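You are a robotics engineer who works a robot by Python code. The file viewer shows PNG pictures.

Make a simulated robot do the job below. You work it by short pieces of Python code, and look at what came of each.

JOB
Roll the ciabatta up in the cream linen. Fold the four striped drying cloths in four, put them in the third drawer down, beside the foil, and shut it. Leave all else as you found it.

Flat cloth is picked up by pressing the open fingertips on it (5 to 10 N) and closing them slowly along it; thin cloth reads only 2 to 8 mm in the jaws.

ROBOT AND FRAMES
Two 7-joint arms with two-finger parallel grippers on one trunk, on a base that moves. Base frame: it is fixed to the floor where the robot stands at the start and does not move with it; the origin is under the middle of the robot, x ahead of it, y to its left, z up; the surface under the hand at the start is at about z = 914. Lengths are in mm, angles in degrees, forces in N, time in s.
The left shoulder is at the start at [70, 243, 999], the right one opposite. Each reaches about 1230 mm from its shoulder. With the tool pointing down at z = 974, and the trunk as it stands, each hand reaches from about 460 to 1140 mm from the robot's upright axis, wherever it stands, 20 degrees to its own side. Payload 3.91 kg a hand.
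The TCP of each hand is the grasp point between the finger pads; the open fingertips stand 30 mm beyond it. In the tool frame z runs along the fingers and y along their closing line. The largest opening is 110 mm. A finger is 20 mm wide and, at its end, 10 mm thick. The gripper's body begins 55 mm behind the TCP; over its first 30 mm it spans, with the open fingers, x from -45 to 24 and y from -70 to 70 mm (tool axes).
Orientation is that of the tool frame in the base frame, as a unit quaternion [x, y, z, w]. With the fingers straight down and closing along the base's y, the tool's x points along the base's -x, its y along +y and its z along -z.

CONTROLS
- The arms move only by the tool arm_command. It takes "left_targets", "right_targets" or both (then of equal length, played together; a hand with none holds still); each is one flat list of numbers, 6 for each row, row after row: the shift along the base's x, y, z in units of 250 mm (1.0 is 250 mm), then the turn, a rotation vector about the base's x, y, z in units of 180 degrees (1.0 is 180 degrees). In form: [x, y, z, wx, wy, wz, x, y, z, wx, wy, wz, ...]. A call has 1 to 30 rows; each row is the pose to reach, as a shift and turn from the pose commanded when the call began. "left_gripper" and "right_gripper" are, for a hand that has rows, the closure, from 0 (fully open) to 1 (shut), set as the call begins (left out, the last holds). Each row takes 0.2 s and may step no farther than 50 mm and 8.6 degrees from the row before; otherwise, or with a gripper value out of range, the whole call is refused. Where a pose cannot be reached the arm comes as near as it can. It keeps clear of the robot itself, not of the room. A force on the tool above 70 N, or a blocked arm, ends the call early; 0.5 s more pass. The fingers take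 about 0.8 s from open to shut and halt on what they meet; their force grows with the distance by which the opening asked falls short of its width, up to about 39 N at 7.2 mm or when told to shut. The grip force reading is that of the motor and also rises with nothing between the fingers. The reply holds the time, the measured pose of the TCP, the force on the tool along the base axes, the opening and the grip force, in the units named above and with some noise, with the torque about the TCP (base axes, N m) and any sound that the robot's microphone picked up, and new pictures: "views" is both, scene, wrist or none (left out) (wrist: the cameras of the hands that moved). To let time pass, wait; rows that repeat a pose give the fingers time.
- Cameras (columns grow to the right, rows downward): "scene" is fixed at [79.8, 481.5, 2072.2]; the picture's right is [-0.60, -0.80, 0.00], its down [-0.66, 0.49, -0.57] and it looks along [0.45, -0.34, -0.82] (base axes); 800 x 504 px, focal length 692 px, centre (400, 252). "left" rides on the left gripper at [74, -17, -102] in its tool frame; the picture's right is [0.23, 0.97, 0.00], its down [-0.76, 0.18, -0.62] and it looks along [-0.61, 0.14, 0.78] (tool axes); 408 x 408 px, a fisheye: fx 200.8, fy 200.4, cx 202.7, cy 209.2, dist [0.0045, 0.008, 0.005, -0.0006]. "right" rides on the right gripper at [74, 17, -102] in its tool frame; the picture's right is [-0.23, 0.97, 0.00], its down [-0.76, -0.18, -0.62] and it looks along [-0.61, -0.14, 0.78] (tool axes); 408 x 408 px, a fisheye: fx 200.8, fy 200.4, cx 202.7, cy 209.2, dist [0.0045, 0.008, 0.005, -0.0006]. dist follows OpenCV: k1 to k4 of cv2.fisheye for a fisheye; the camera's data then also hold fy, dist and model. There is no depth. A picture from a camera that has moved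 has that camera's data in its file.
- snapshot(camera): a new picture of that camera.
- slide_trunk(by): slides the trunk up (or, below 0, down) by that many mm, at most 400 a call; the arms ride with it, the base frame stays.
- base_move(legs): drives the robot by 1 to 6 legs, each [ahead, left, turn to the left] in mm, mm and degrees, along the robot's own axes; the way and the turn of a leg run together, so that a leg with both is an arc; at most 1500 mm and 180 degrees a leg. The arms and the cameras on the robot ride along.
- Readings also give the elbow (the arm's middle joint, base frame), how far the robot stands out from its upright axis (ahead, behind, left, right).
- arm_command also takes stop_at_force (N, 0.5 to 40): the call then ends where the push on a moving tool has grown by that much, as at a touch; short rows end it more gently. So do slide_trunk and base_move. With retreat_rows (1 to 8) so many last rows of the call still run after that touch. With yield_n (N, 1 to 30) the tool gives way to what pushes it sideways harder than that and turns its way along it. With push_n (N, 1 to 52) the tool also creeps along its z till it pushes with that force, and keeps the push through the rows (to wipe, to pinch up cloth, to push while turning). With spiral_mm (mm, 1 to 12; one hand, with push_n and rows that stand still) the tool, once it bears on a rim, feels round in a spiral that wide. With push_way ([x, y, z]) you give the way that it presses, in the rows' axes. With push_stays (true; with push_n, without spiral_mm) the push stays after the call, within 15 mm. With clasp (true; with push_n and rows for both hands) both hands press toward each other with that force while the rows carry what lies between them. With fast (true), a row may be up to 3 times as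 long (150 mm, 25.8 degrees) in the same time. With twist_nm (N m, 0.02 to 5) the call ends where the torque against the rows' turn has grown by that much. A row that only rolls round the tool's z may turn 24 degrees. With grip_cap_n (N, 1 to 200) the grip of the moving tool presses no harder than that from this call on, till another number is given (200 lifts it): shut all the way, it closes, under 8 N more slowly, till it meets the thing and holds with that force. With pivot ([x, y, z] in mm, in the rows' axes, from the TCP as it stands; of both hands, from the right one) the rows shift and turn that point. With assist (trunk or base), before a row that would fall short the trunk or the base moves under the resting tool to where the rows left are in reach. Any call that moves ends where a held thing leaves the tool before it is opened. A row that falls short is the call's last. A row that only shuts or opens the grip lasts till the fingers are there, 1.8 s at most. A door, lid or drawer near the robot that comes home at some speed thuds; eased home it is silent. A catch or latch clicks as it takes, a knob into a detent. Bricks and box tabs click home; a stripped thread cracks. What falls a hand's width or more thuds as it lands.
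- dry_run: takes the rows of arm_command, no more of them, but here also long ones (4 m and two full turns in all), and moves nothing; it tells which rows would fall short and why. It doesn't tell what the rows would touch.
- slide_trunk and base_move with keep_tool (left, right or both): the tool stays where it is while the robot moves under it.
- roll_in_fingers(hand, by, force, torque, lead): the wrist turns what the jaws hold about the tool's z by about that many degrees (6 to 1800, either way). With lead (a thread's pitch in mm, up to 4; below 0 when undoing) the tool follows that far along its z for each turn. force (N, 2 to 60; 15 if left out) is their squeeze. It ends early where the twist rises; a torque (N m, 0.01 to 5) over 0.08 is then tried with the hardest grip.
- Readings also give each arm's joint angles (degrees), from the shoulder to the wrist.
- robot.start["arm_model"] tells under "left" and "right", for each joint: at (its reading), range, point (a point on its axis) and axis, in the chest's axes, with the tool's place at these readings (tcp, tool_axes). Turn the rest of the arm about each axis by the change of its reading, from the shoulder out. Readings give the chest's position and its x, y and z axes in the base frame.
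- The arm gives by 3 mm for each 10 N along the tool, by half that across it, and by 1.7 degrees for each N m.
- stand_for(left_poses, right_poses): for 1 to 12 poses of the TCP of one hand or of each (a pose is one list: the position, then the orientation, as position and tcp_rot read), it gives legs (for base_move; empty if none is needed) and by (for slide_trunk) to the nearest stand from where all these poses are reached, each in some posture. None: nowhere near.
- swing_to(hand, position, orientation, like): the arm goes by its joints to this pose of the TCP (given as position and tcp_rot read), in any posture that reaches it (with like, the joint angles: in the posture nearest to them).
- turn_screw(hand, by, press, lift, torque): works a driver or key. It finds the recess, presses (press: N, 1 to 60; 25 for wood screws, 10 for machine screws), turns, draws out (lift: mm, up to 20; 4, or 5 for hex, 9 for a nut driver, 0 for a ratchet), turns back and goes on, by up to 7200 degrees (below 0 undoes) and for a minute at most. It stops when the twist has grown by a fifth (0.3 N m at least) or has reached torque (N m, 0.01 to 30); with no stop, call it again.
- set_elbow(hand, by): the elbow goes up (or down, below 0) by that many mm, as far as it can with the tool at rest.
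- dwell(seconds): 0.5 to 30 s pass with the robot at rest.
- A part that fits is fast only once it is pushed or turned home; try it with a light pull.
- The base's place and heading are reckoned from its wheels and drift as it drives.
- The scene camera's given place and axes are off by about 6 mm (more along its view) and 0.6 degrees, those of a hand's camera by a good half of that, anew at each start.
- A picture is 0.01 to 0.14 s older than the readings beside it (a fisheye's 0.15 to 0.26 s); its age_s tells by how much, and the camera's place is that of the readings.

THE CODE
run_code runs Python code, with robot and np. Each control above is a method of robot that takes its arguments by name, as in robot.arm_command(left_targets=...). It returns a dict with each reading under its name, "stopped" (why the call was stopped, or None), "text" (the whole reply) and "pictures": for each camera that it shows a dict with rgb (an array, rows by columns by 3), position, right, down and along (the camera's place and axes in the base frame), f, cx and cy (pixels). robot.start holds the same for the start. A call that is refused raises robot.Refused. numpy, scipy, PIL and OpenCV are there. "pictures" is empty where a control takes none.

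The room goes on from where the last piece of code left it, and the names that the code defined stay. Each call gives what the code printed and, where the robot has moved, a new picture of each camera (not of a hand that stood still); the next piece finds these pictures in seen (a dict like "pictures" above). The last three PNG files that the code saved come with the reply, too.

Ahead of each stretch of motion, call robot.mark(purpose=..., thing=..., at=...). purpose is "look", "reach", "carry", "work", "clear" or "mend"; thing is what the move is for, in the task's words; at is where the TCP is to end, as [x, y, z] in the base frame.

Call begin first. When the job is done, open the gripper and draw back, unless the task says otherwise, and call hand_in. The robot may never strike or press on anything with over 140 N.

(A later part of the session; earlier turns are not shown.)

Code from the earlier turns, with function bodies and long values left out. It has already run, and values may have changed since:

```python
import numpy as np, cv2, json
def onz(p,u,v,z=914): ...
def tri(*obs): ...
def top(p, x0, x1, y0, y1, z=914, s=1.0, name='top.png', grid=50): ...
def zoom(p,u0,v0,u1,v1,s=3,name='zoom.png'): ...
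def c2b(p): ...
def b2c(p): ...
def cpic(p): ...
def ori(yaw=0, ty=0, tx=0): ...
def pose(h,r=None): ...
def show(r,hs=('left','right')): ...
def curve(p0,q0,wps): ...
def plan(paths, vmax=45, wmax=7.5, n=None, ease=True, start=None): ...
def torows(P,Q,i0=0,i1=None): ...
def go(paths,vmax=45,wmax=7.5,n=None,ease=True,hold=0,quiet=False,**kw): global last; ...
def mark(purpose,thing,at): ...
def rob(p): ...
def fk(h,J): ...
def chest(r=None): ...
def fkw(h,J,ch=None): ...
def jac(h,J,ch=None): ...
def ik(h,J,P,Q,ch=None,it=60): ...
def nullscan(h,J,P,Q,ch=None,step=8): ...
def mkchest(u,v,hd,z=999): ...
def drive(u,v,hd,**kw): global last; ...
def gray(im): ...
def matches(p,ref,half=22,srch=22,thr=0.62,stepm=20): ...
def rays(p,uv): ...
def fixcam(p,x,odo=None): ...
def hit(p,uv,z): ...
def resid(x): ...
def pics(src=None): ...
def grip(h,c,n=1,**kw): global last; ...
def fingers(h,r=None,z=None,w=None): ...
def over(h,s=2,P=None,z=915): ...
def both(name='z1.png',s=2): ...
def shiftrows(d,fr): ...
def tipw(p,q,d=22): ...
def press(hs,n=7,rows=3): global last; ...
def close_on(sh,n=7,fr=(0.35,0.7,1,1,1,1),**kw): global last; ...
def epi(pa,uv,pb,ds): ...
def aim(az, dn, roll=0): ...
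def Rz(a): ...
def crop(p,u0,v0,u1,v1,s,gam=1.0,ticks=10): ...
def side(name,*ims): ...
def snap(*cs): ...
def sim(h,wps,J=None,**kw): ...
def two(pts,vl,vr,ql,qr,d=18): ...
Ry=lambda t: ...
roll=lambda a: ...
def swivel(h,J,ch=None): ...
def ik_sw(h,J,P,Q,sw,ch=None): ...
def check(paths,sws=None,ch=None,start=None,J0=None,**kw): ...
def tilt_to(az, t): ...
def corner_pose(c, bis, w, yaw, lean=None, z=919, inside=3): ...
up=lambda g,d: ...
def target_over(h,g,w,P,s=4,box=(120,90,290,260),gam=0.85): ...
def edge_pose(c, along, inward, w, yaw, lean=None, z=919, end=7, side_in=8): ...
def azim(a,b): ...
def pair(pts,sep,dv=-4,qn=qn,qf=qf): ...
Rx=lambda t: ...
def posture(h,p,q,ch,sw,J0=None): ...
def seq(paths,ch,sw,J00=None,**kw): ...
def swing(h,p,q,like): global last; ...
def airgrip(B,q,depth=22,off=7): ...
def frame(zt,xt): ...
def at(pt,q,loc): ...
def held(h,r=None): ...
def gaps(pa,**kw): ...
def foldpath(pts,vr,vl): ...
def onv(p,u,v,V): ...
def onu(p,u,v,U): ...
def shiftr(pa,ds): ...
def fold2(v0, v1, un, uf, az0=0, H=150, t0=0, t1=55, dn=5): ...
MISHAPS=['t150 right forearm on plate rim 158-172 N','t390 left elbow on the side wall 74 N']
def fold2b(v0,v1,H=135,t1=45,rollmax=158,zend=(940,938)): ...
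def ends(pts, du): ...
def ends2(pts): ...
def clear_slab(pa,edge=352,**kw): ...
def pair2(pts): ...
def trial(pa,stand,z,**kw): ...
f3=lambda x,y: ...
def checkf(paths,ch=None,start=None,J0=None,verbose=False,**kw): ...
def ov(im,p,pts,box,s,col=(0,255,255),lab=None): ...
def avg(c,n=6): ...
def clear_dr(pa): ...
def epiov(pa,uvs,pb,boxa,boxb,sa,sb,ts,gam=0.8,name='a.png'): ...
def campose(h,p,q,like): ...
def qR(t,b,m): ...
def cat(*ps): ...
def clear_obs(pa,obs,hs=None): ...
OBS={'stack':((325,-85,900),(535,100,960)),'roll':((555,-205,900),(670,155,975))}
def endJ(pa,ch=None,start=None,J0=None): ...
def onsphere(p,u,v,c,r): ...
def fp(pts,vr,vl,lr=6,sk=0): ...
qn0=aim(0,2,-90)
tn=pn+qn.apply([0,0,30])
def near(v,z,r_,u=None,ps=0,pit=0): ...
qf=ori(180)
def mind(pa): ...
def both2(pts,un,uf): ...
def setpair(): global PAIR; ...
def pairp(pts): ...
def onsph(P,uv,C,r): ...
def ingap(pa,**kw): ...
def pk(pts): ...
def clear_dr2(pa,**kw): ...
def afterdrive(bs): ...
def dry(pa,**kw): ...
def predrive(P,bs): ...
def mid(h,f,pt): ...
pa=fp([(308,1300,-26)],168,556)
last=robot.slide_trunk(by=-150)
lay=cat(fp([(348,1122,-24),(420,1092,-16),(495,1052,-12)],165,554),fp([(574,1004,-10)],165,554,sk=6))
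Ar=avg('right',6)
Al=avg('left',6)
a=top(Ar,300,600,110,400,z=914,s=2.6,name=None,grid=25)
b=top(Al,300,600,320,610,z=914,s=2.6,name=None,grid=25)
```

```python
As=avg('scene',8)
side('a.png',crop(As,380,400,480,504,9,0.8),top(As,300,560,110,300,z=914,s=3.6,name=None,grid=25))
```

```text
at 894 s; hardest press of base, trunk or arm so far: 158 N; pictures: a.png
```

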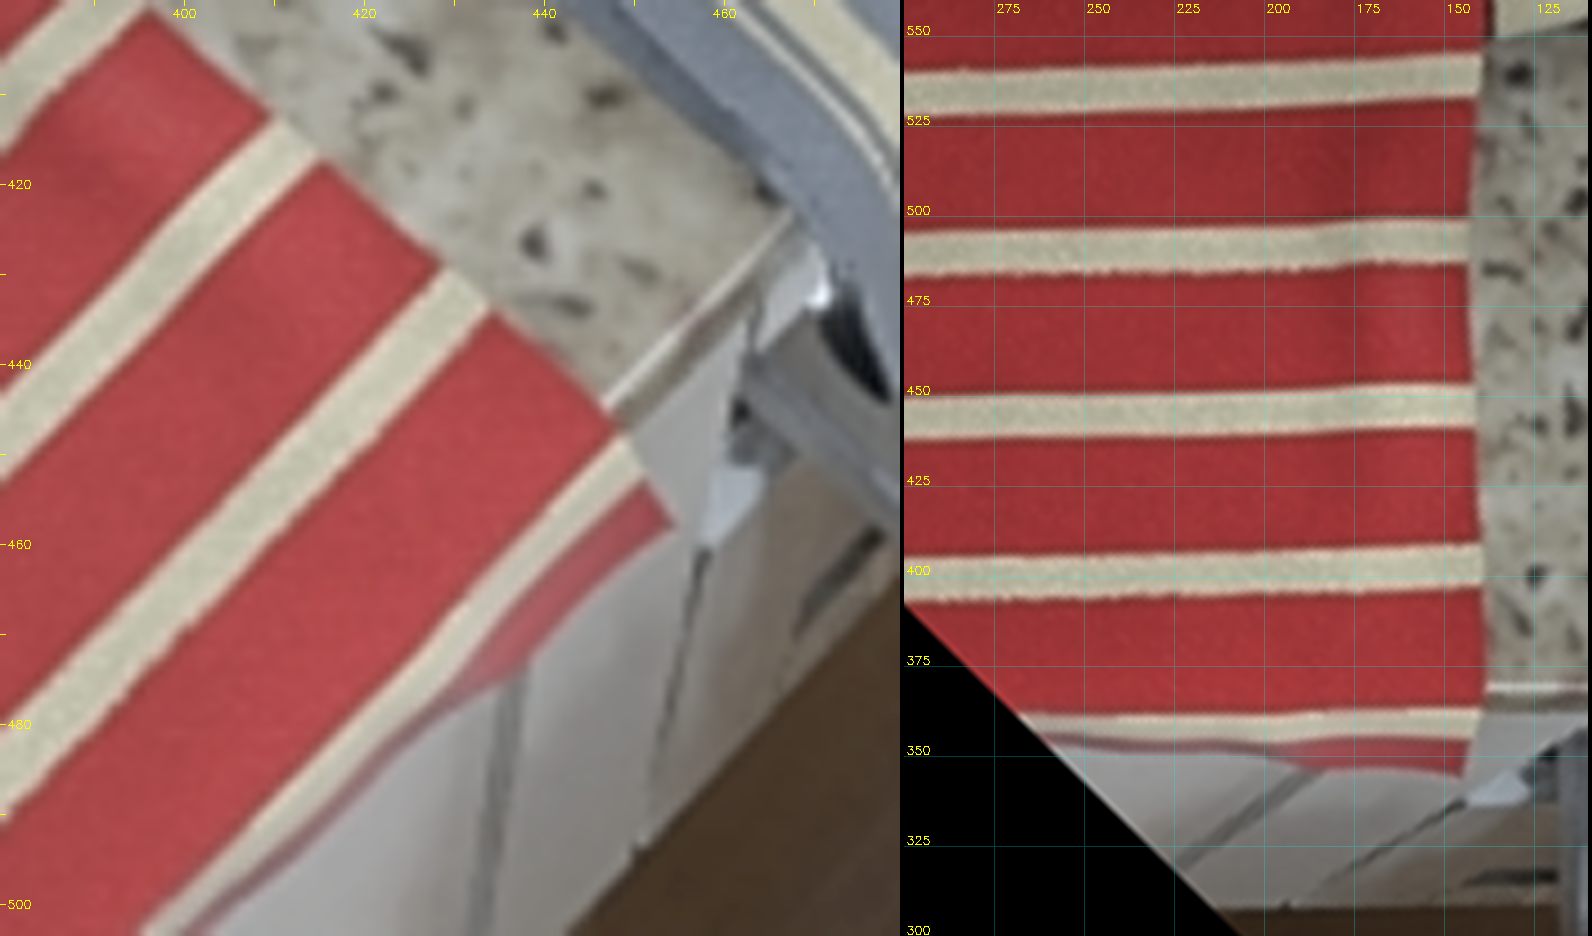

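```python
fb=cat(fp([(581,1012,-10)],165,554,sk=7),fp([(540,1010,-12),(472,1006,-22)],162,551,sk=6),fp([(412,990,-35),(371,964,-46),(349,942,-52)],156,545,sk=6))
checkf(fb); print(gaps(fb)); clear_slab(fb,edge=356); clear_obs(fb,OBS); dry(fb)
```

```text
right free end [  91.   35. -116.  122.   29.  -91.   37.] min [  91.   35. -116.   84.   29.  -91.  -16.] max [  96.   41. -101.  122.   85.  -72.   37.] elb [ 359. -280. 1259.] []
left free end [ 33.  39. -33. 105.  44. -58. -78.] min [ 33.  12. -47.  47.  44. -94. -92.] max [ 72.  39. -33. 105.  53. -58. -78.] elb [-286.  622.  920.] []
[388. 389. 389. 389. 389. 389. 389. 389. 389.]
right body clearance to the slab 59
left body clearance to the slab 65
right stack 46; right roll 85; left stack 396; left roll 358; 
every row is in reach
at 894 s; hardest press of base, trunk or arm so far: 158 N; pictures: scene
```

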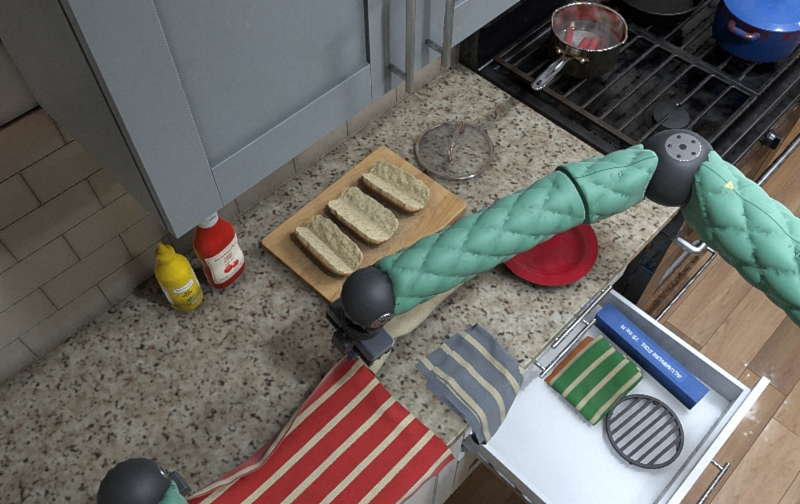

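```python
go({h:fb[h][:1] for h in fb},n=2,hold=1,quiet=True)
mark('work','red striped cloth',fb['right'][-1][0])
go({h:fb[h][1:] for h in fb},vmax=22,wmax=5,hold=2)
Ar=avg('right',6); As=avg('scene',3); Al=avg('left',6)
side('a.png',crop(Ar,120,60,300,250,4,0.7,20),crop(Al,110,60,290,250,4,0.7,20))
```

```text
right [349.2 163.9 947.4] z [ 0.79  0.06 -0.61] y [-0.62  0.07 -0.78] F [-0.1  0.2  0.1] w 1.9 g 39.2 elb [ 352. -289. 1256.] J [  90.   35. -115.  123.   28.  -92.   36.]
left [338.1 538.  945.4] z [ 0.79 -0.06 -0.61] y [0.61 0.01 0.79] F [ 1.7 -0.3  1.1] w 1.9 g 38.6 elb [-293.  620.  922.] J [ 33.  39. -33. 106.  43. -58. -78.]
t 899.4 stopped None base [-353.  -33.] 24.9 chest z 1267.1
   left joints allow a turn about the tool's z of: [200.0, -190.0] | right joints allow a turn about the tool's z of: [230.0, -230.0] | hardest press of base, trunk or arm so far: 158 N | stops so far: 3
at 900 s; hardest press of base, trunk or arm so far: 158 N; pictures: scene, right, left, a.png
```

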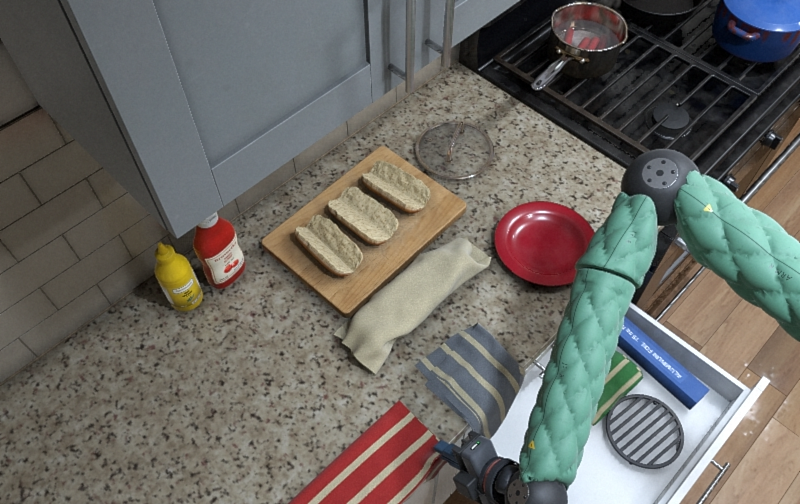

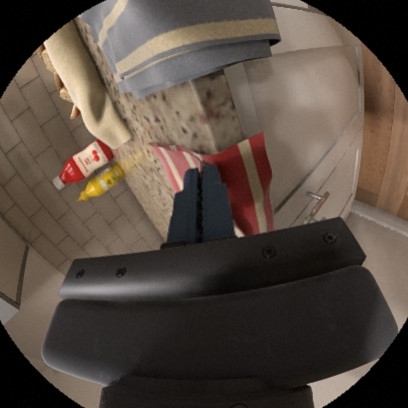

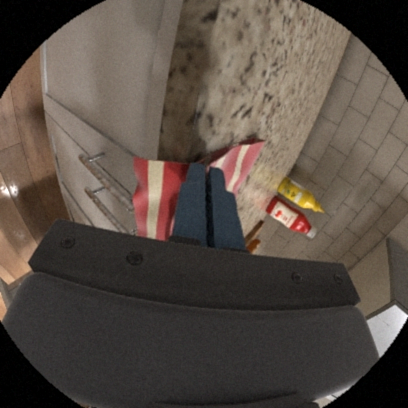

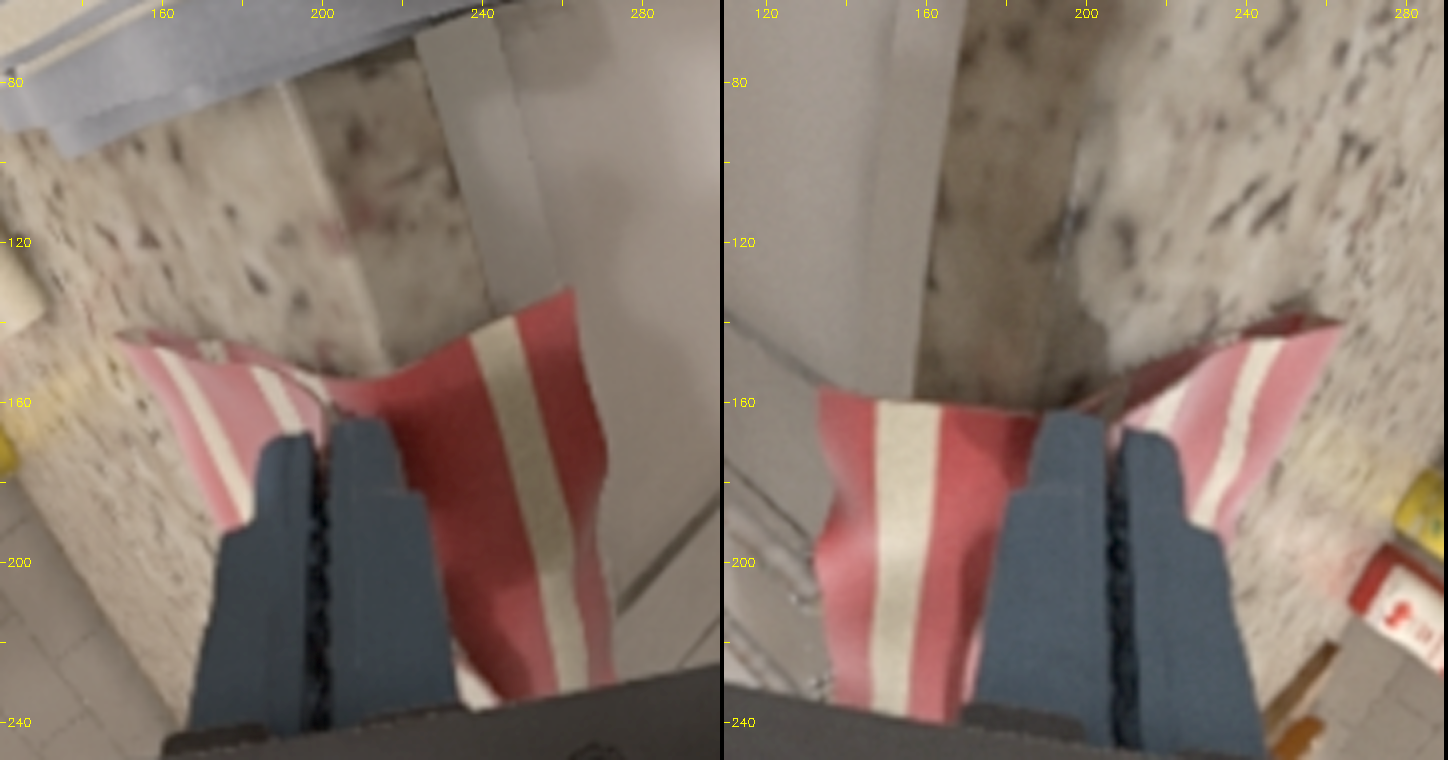

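```python
MISHAPS.append('red first fold: lower layer slid 30 mm over the counter edge while held; drawn in and folded again')
un=cat(fp([(385,985,-42),(450,1020,-28),(525,1032,-15)],166,555,sk=5),fp([(580,1028,-10)],174,563,sk=6))
checkf(un); print(gaps(un)); clear_obs(un,OBS)
mark('mend','red striped cloth',un['right'][-1][0])
go(un,vmax=22,wmax=5,hold=2)
Ar=avg('right',6); As=avg('scene',6); Al=avg('left',6)
a=top(Ar,320,500,130,330,z=914,s=2.6,name=None,grid=25); b=top(Al,320,500,400,600,z=914,s=2.6,name=None,grid=25)
side('a.png',b,a,top(As,320,500,110,300,z=914,s=2.6,name=None,grid=25))
```

```text
right free end [  94.   36. -101.   82.   87.  -73.  -17.] min [  90.   35. -115.   82.   28.  -91.  -17.] max [  96.   40. -101.  121.   87.  -72.   36.] elb [ 352. -291. 1292.] []
left free end [ 74.  11. -48.  43.  54. -92. -93.] min [ 33.  11. -48.  43.  44. -93. -93.] max [ 74.  39. -33. 104.  54. -57. -78.] elb [  49.  507. 1140.] []
[391. 391. 389. 389. 389. 389. 389. 389. 389.]
right stack 45; right roll 108; left stack 398; left roll 372; 
right [ 583.5  182.9 1036.6] z [ 0.18  0.11 -0.98] y [-0.98  0.03 -0.17] F [-0.5  0.1 -0.1] w 1.9 g 39.5 elb [ 349. -304. 1295.] J [  95.   37. -101.   85.   86.  -73.  -15.]
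left [ 574.   552.3 1034.6] z [ 0.17 -0.05 -0.98] y [ 0.99 -0.01  0.17] F [0.6 0.3 0.7] w 1.9 g 38.8 elb [  39.  516. 1133.] J [ 73.  12. -48.  48.  53. -94. -92.]
t 904.1 stopped None base [-353.  -33.] 24.9 chest z 1263.6
   left joints allow a turn about the tool's z of: [80.0, -280.0] | right joints allow a turn about the tool's z of: [190.0, -150.0] | hardest press of base, trunk or arm so far: 158 N | stops so far: 3
at 904 s; hardest press of base, trunk or arm so far: 158 N; pictures: scene, right, left, a.png
```

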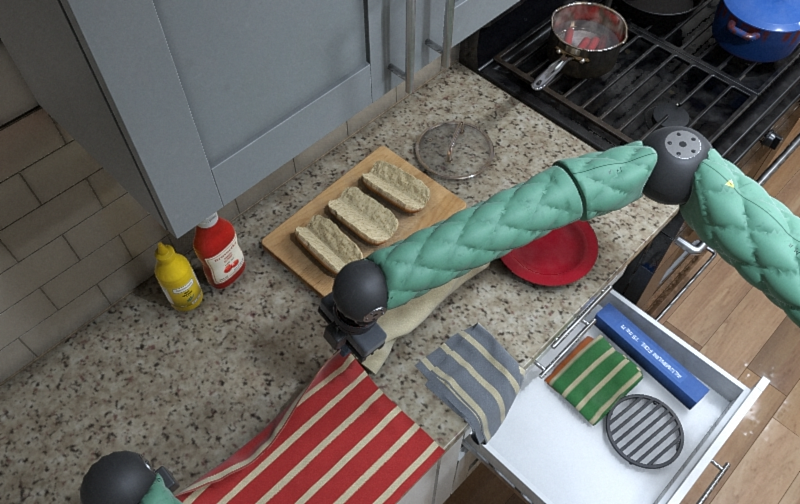

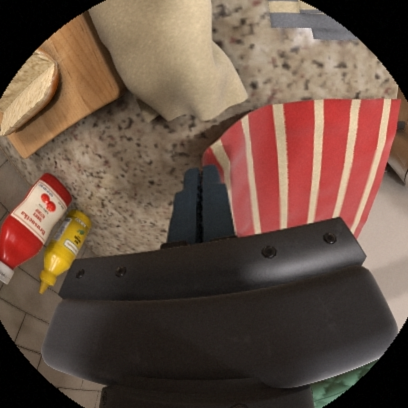

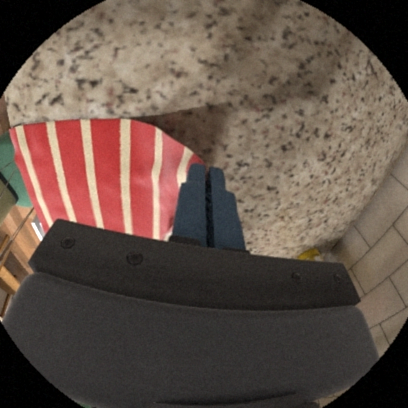

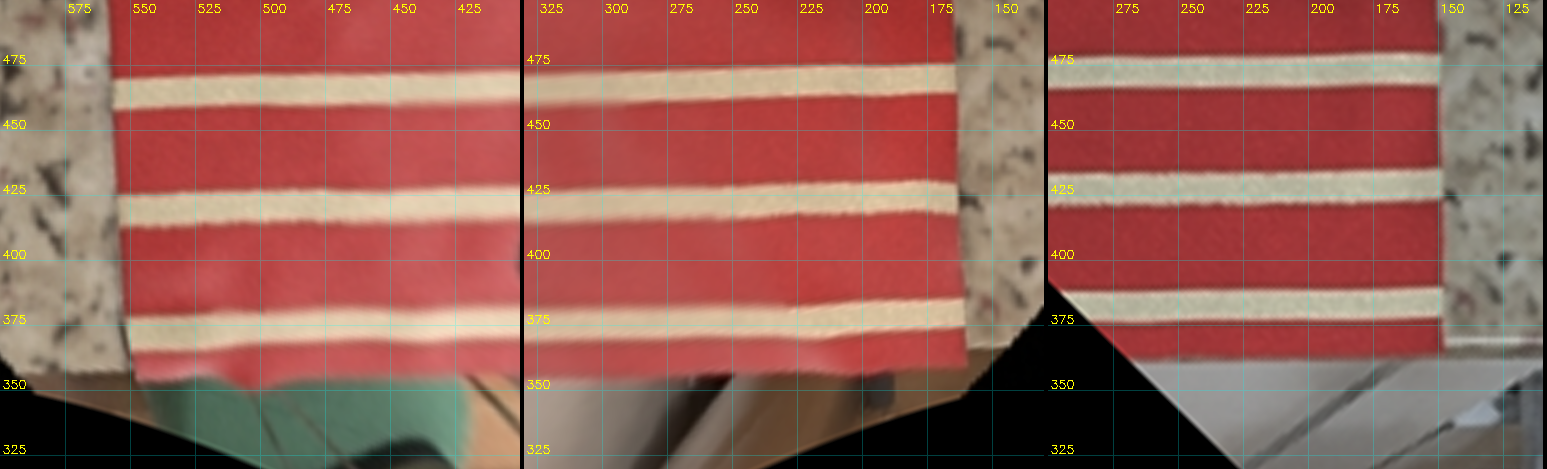

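```python
fb=cat(fp([(572,1010,-10),(535,1004,-12),(472,1004,-22)],168,557,sk=5),fp([(412,988,-35)],163,552,sk=4))
mark('work','red striped cloth',fp([(350,942,-52)],162,551)['right'][0][0])
go(fb,vmax=18,wmax=5,hold=2)
Ar=avg('right',6); As=avg('scene',4); Al=avg('left',6)
a=top(Ar,310,490,130,330,z=914,s=2.6,name=None,grid=25); b=top(Al,310,490,400,600,z=914,s=2.6,name=None,grid=25)
side('a.png',b,a,top(As,310,490,110,300,z=914,s=2.6,name=None,grid=25))
```

```text
right [411.8 170.9 995.2] z [ 0.57  0.08 -0.82] y [-0.82  0.05 -0.57] F [ 0.2  0.4 -0.1] w 1.9 g 39.0 elb [ 344. -329. 1293.] J [  95.   40. -109.  116.   50.  -79.   21.]
left [402.6 545.4 993.9] z [ 0.57 -0.06 -0.82] y [0.82 0.   0.57] F [1.3 0.1 0.8] w 1.9 g 39.1 elb [-178.  622.  978.] J [ 48.  33. -38.  94.  51. -78. -79.]
t 908.0 stopped None base [-353.  -33.] 24.9 chest z 1263.5
   left joints allow a turn about the tool's z of: [100.0, -250.0] | right joints allow a turn about the tool's z of: [230.0, -210.0] | hardest press of base, trunk or arm so far: 158 N | stops so far: 3
at 908 s; hardest press of base, trunk or arm so far: 158 N; pictures: scene, right, left, a.png
```

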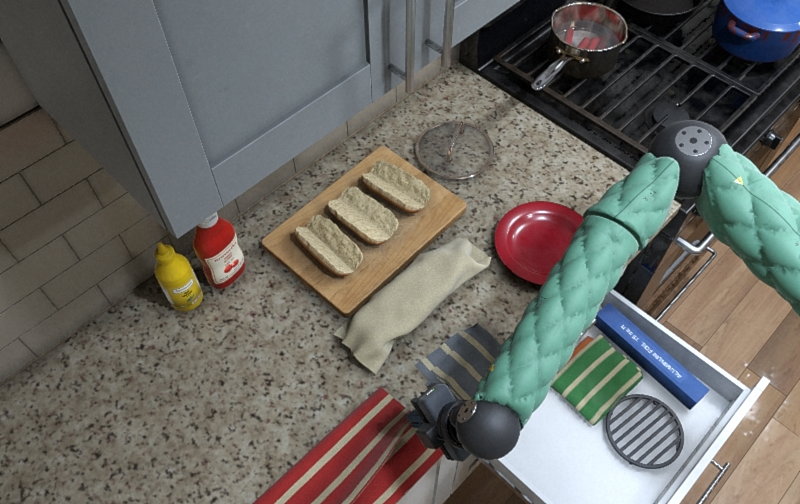

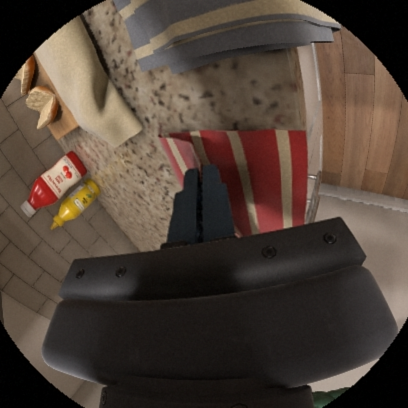

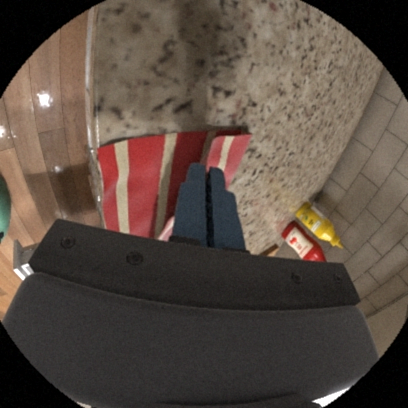

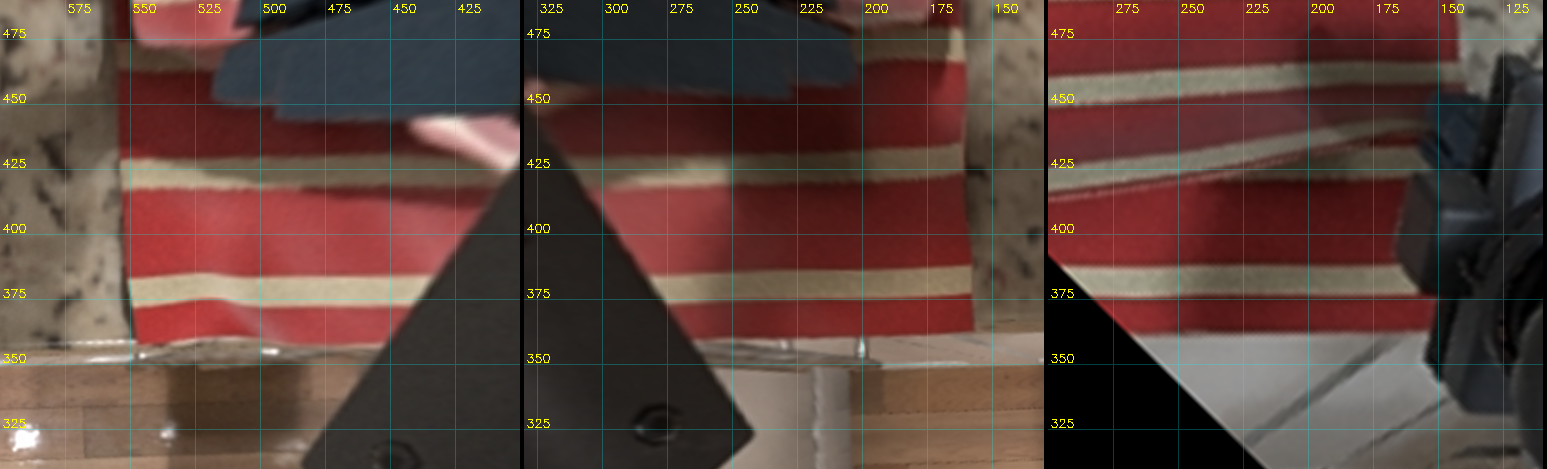

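```python
fb=fp([(384,966,-46),(367,946,-52)],160,549,sk=3)
go(fb,vmax=12,wmax=4,hold=2)
Ar=avg('right',6); As=avg('scene',4); Al=avg('left',6)
side('a.png',crop(Ar,120,90,300,250,4,0.7,20),crop(Al,110,90,290,250,4,0.7,20))
```

```text
right [363.8 169.1 952.1] z [ 0.79  0.06 -0.61] y [-0.62  0.08 -0.78] F [0.1 0.3 0. ] w 1.9 g 39.0 elb [ 352. -289. 1261.] J [  91.   36. -115.  121.   29.  -91.   35.]
left [358.4 540.5 949.6] z [ 0.79 -0.05 -0.61] y [0.62 0.   0.79] F [ 1.7 -0.4  1.2] w 1.9 g 38.9 elb [-273.  618.  927.] J [ 35.  38. -34. 103.  43. -58. -78.]
t 910.2 stopped None base [-353.  -33.] 24.9 chest z 1268.7
   left joints allow a turn about the tool's z of: [200.0, -190.0] | right joints allow a turn about the tool's z of: [230.0, -230.0] | hardest press of base, trunk or arm so far: 158 N | stops so far: 3
at 910 s; hardest press of base, trunk or arm so far: 158 N; pictures: scene, right, left, a.png
```

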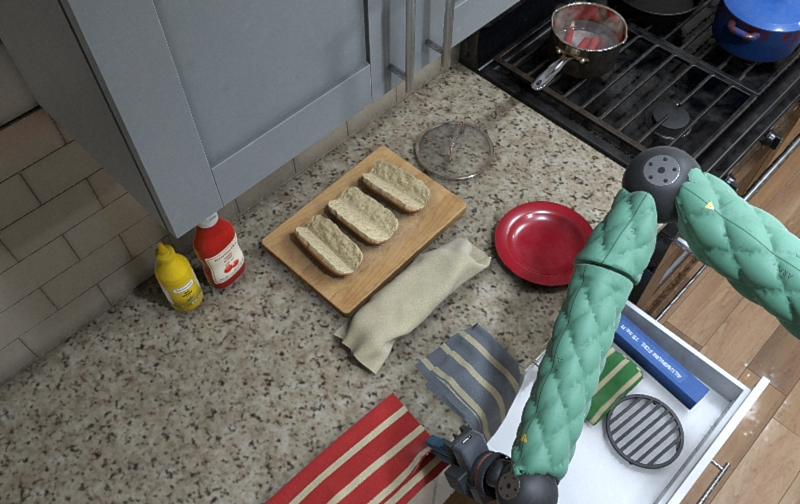

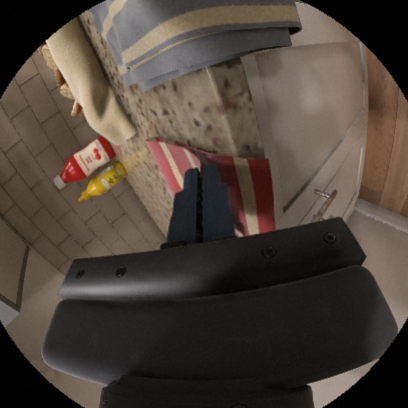

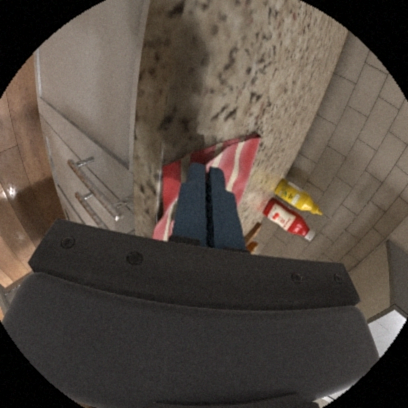

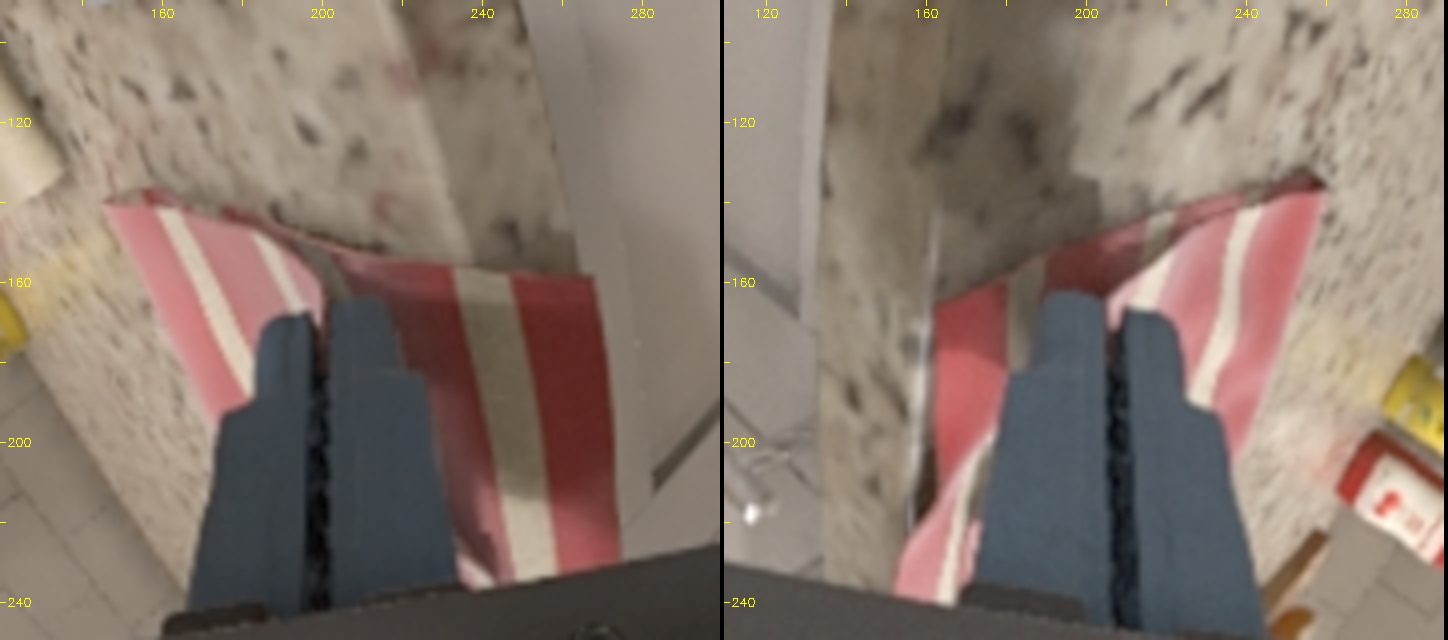

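```python
print('R lower corner',[onz(Ar,268,159,z) for z in(900,906,912)],'L lower corner',onz(Al,162,165,916),'edge L',onz(Al,160,140),onz(Al,157,210),'edge R',onz(Ar,228,120),onz(Ar,237,150))
pl,ql=pose('left')
mark('work','red striped cloth',pl+[-16,0,-8])
go({'left':[(pl+[0,0,-14],ql)]},n=5,ease=False,stop_at_force=2.0)
```

```text
R lower corner [array([349., 164., 900.]), array([344.1, 159.3, 906. ]), array([339.1, 154.6, 912. ])] L lower corner [358.4 548.3 916. ] edge L [355.7 566.  914. ] [360.7 505.2 914. ] edge R [363.5 130.6 914. ] [362.7 152.4 914. ]
left [358.8 540.7 943.2] z [ 0.79 -0.05 -0.61] y [0.62 0.   0.79] F [ 1.7 -0.7  1.8] w 1.9 g 39.2 elb [-275.  617.  925.] J [ 35.  38. -34. 103.  43. -57. -79.]
t 911.5 stopped stopped in row 4 (left hand): the force on the tool changed by as much as was asked; the commanded pose now lies on the row's line, as far along as the tool got base [-353.  -33.] 24.9 chest z 1268.7
   left joints allow a turn about the tool's z of: [200.0, -190.0] | hardest press of base, trunk or arm so far: 158 N | stops so far: 3 | stopped in row 4 (left hand): the force on the tool changed by as much as was asked; the commanded pose now lies on the row's line, as far along as the tool got
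at 912 s; hardest press of base, trunk or arm so far: 158 N; pictures: scene, left
```

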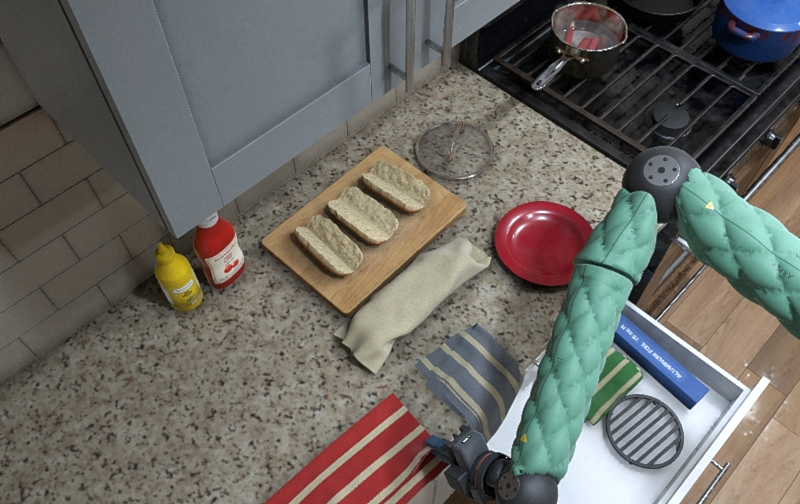

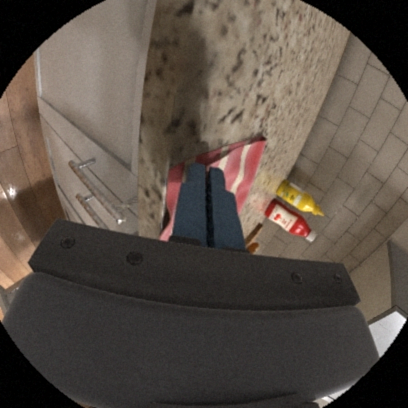

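```python
pl,ql=pose('left'); pr,qr=pose('right')
go({'left':[(pl+[-3,0,-0.9],ql),(pl+[-16,0,-0.9],ql)],'right':[(pr+[-3,0,-1],qr),(pr+[-14,0,-4],qr)]},n=5,hold=1)
Ar=avg('right',6); As=avg('scene',4); Al=avg('left',6)
side('a.png',crop(Ar,120,90,300,250,4,0.7,20),crop(Al,110,90,290,250,4,0.7,20))
print(held('left').round(),held('right').round())
```

```text
left [341.7 540.8 942.9] z [ 0.79 -0.05 -0.61] y [ 0.61 -0.    0.79] F [ 2.4 -0.3  4.5] w 1.9 g 39.7 elb [-291.  622.  926.] J [ 34.  39. -34. 105.  43. -57. -78.]
right [350.2 168.1 947.8] z [ 0.79  0.06 -0.61] y [-0.62  0.08 -0.78] F [0.  0.2 0.3] w 1.9 g 38.6 elb [ 351. -286. 1256.] J [  90.   35. -115.  122.   28.  -92.   36.]
t 913.5 stopped None base [-353.  -33.] 24.9 chest z 1268.7
   left joints allow a turn about the tool's z of: [200.0, -190.0] | right joints allow a turn about the tool's z of: [220.0, -230.0] | hardest press of base, trunk or arm so far: 158 N | stops so far: 3
[347. 550. 939.] [357. 160. 942.]
at 914 s; hardest press of base, trunk or arm so far: 158 N; pictures: scene, right, left, a.png
```

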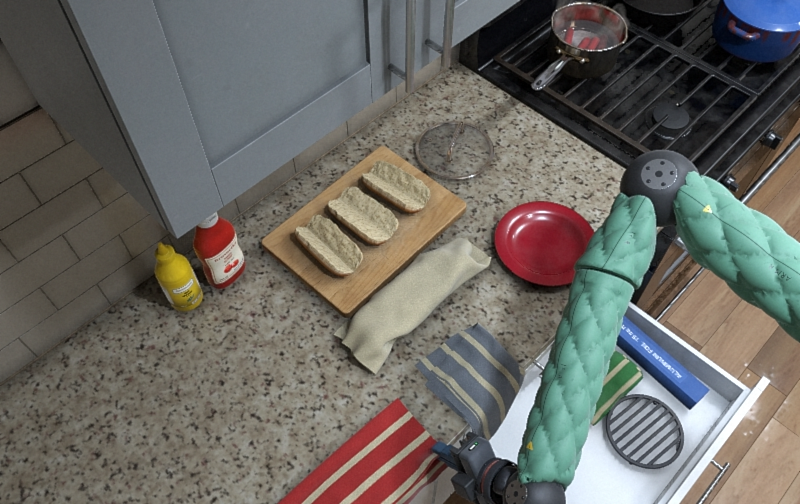

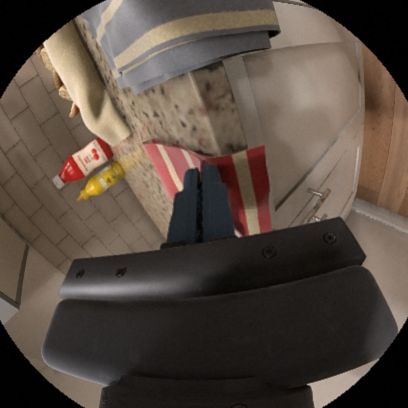

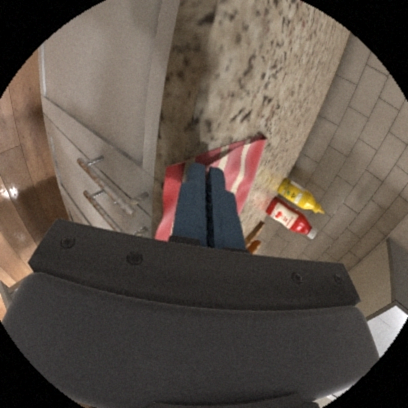

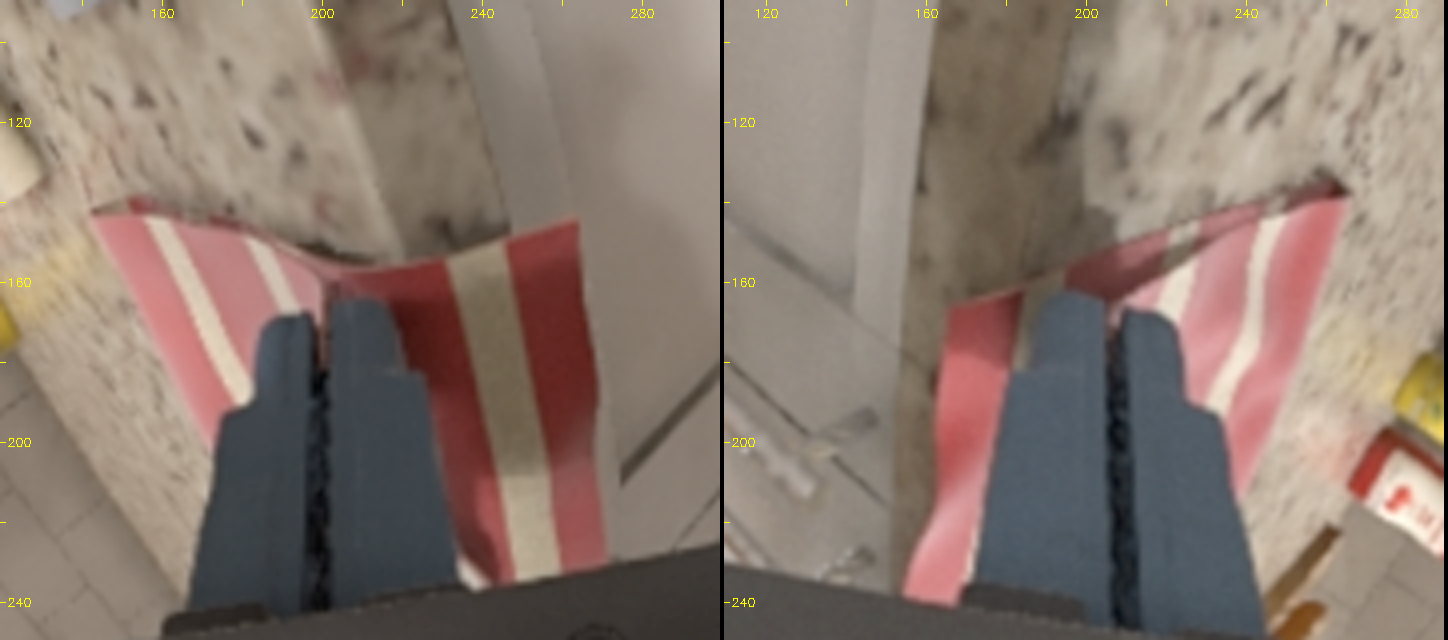

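```python
print(tn,np.round(qn0.as_matrix(),2),np.round(qf.as_matrix(),2))
pl,ql=pose('left'); pr,qr=pose('right')
up=np.array([0.61,0,0.79])
mark('clear','red striped cloth',pl+[-40,0,30])
go({'left':[(pl+up*3,ql)],'right':[(pr+up*1,qr)]},n=1,quiet=True)
go({'left':[(pl+up*7.5,ql)],'right':[(pr+up*4,qr)]},n=1,hold=2,left_gripper=1-15/110,right_gripper=1-15/110,quiet=True)
pl,ql=pose('left'); pr,qr=pose('right')
pa={'left':[(pl+ql.apply([0,0,-24]),ql),tipw([312,537,942],aim(0,22,-90),30),tipw([300,535,918],aim(0,2,-90),30)],
    'right':[(pr+qr.apply([0,0,-24]),qr),(pr+[-45,15,50],qr),tipw([320,235,1030],Ry(-30)*ori(120),30)]}
checkf(pa); clear_slab(pa,edge=352)
go(pa,vmax=20,wmax=7,hold=1)
Ar=avg('right',4); As=avg('scene',4); Al=avg('left',6)
side('a.png',crop(Al,130,70,290,250,5,0.7,20),crop(As,280,380,470,504,5,0.8))
```

```text
[351.3450041  540.95119689 921.27627565] [[ 0.    0.03  1.  ]
 [ 1.   -0.   -0.  ]
 [ 0.    1.   -0.03]] [[ 1. -0.  0.]
 [-0. -1.  0.]
 [-0.  0. -1.]]
left free end [ 11.  36. -22. 109.  24. -16. -75.] min [ 11.  36. -34. 103.  24. -58. -79.] max [ 34.  42. -22. 113.  44. -16. -73.] elb [-413.  547.  840.] ['sing']
right free end [ 101.   29. -108.  117.   65.  -87.   -4.] min [  90.   29. -115.  117.   28.  -97.   -4.] max [ 101.   35. -108.  126.   65.  -87.   37.] elb [ 351. -227. 1350.] []
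left body clearance to the slab 81
right body clearance to the slab 80
left [269.1 535.2 918.7] z [ 1.   -0.   -0.03] y [0.03 0.01 1.  ] F [ 2.4 -1.9  1.5] w 15.0 g 0.1 elb [-420.  545.  841.] J [ 11.  36. -21. 110.  24. -16. -75.]
right [ 305.3  236.  1056.7] z [ 0.5  -0.   -0.87] y [-0.75 -0.5  -0.43] F [-0.3  0.3 -0.2] w 15.0 g 0.1 elb [ 349. -232. 1351.] J [ 101.   29. -107.  118.   65.  -88.   -4.]
t 918.2 stopped None base [-353.  -33.] 24.9 chest z 1269.1
   left joints allow a turn about the tool's z of: [210.0, -170.0] | right joints allow a turn about the tool's z of: [190.0, -180.0] | hardest press of base, trunk or arm so far: 158 N | stops so far: 3
at 918 s; hardest press of base, trunk or arm so far: 158 N; pictures: scene, right, left, a.png
```

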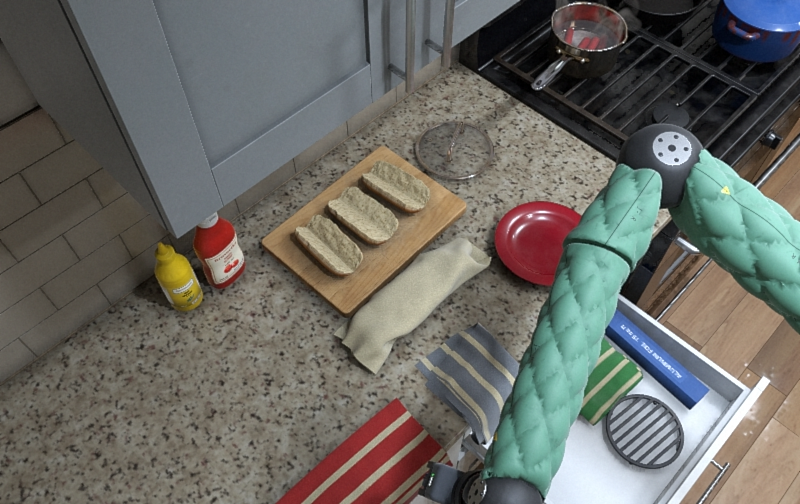

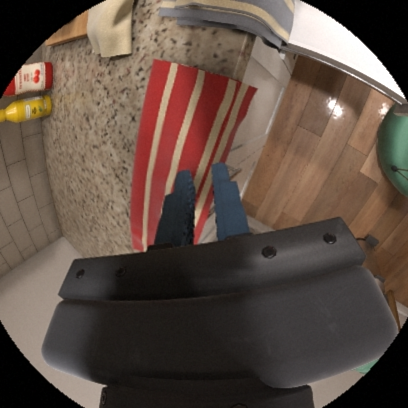

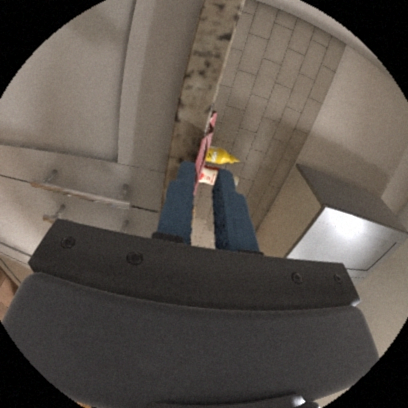

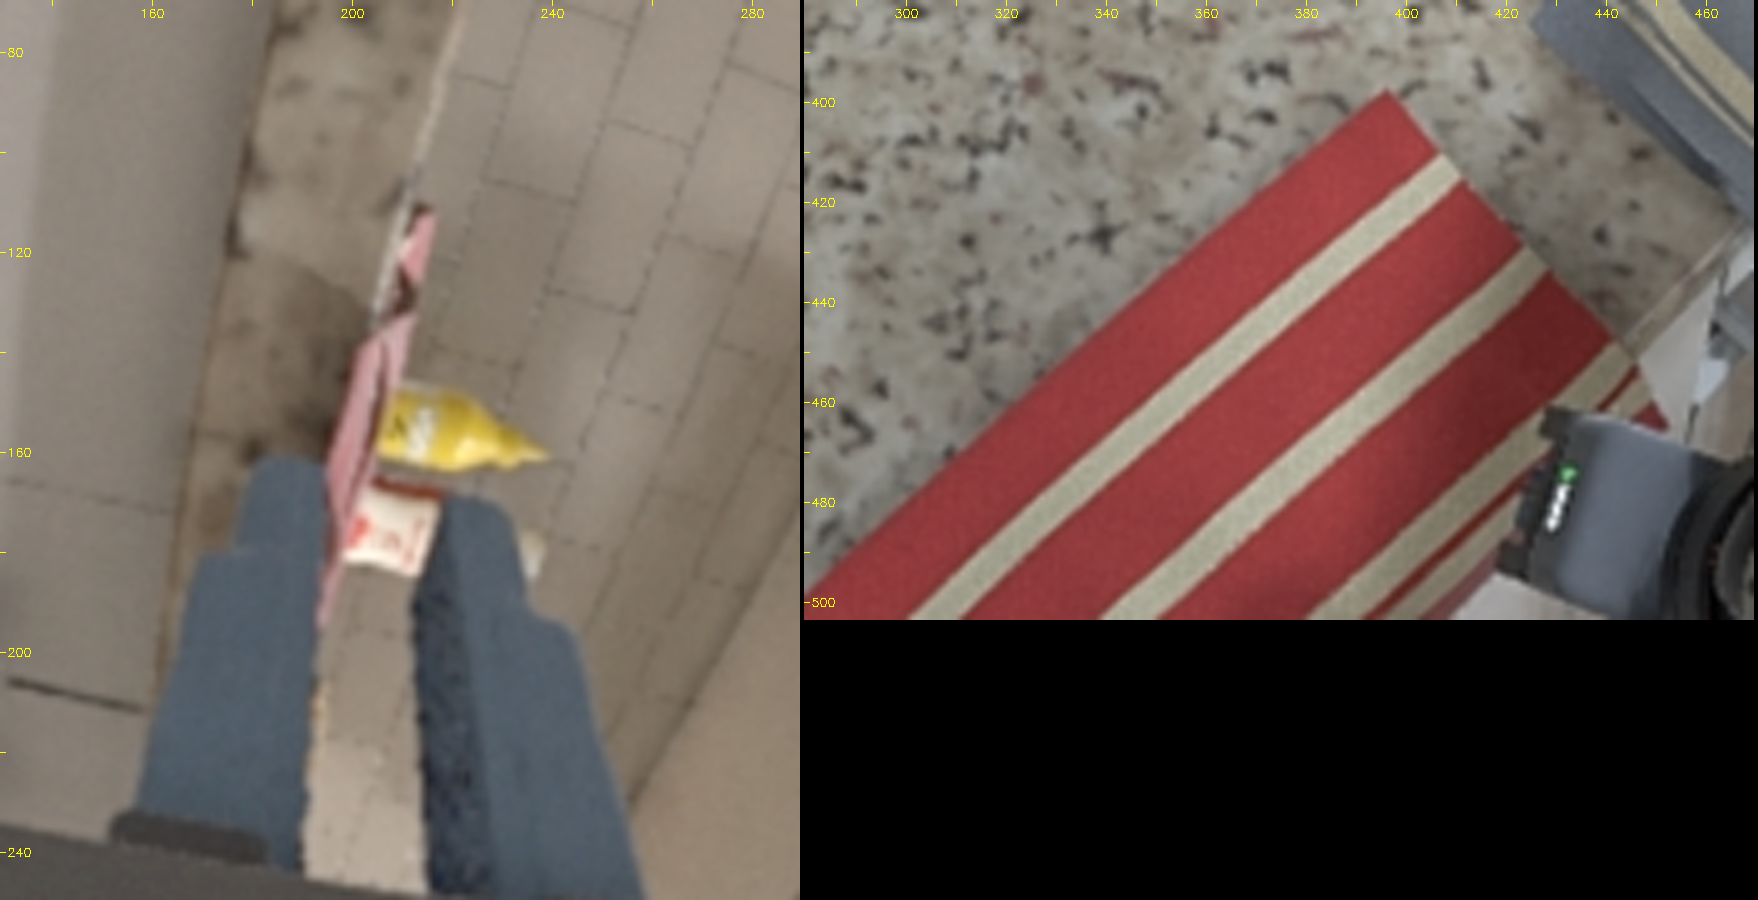

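```python
Ar=avg('right',8)
side('a.png',top(Ar,310,530,130,580,z=917,s=3,name=None,grid=25))
print('fold R',onz(As,396,398,920),'top hem R',onz(As,446,452,914),'low hem R',onz(As,452,465,893))
for uv in((202,138),(208,134),(194,165)): print(uv,[np.round(onu(Al,*uv,U)).tolist() for U in(332,338,344)])
print('slab face',[np.round(onu(Al,*uv,355)).tolist() for uv in((222,70),(210,115),(183,78),(168,160))])
```

```text
fold R [488.2 142.5 920. ] top hem R [361.3 148.1 914. ] low hem R [342.6 151.3 893. ]
(202, 138) [[332.0, 553.0, 913.0], [338.0, 551.0, 914.0], [344.0, 549.0, 914.0]]
(208, 134) [[332.0, 558.0, 917.0], [338.0, 556.0, 918.0], [344.0, 554.0, 918.0]]
(194, 165) [[332.0, 527.0, 912.0], [338.0, 524.0, 913.0], [344.0, 521.0, 913.0]]
slab face [[355.0, 612.0, 916.0], [355.0, 569.0, 916.0], [355.0, 597.0, 885.0], [355.0, 515.0, 886.0]]
at 918 s; hardest press of base, trunk or arm so far: 158 N; pictures: a.png
```

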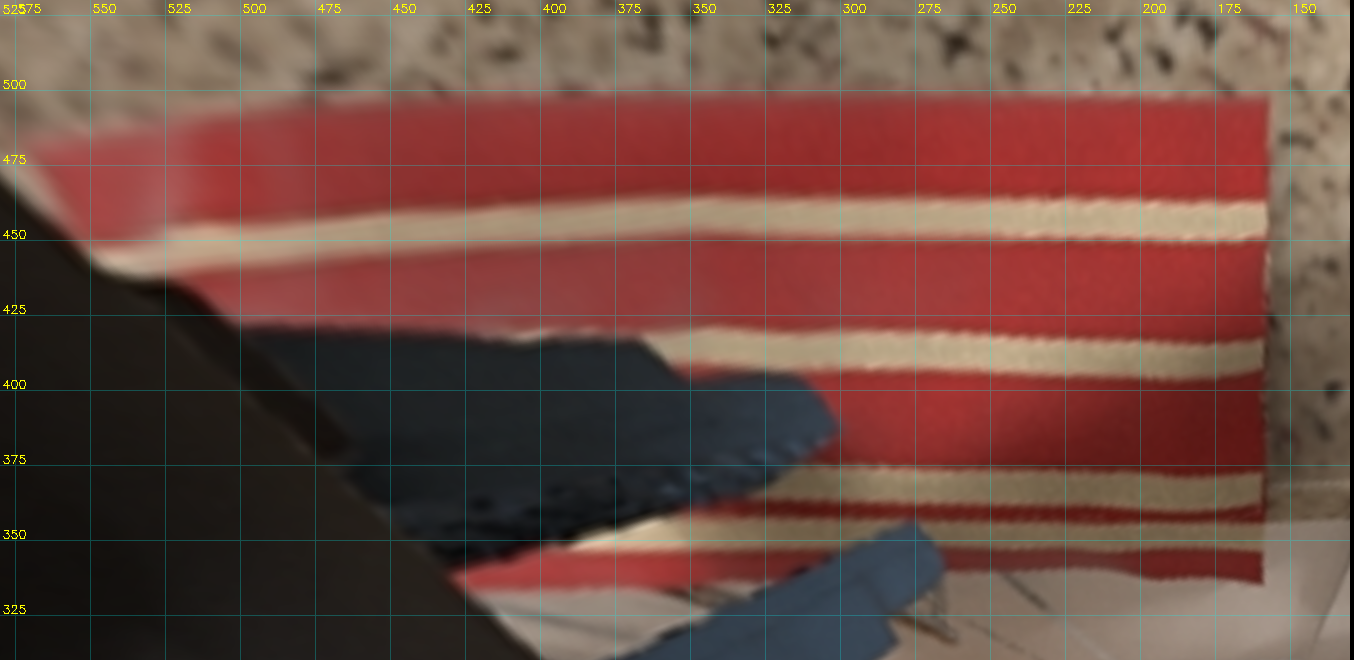

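```python
qn0=aim(0,2,-90)
pa={'left':[tipw([335,539,914],qn0,30),tipw([352,539,915],qn0,30)]}
mark('reach','red striped cloth, near-left corners',pa['left'][-1][0])
go(pa,vmax=14,hold=1,left_gripper=1-24/110,quiet=True)
go({'left':[tipw([352,539,917],qn0,30)]},n=1,hold=3,left_gripper=1)
Al=avg('left',6); side('a.png',crop(Al,160,110,260,230,7,0.7,10))
```

```text
left [322.1 539.2 917.4] z [ 1.   -0.   -0.04] y [ 0.04 -0.01  1.  ] F [ 2.4 -1.9  1.9] w 2.4 g 38.5 elb [-367.  548.  843.] J [ 17.  34. -25. 104.  24. -16. -76.]
t 920.6 stopped None base [-353.  -33.] 24.9 chest z 1268.8
   left joints allow a turn about the tool's z of: [230.0, -160.0] | hardest press of base, trunk or arm so far: 158 N | stops so far: 3
at 921 s; hardest press of base, trunk or arm so far: 158 N; pictures: scene, left, a.png
```

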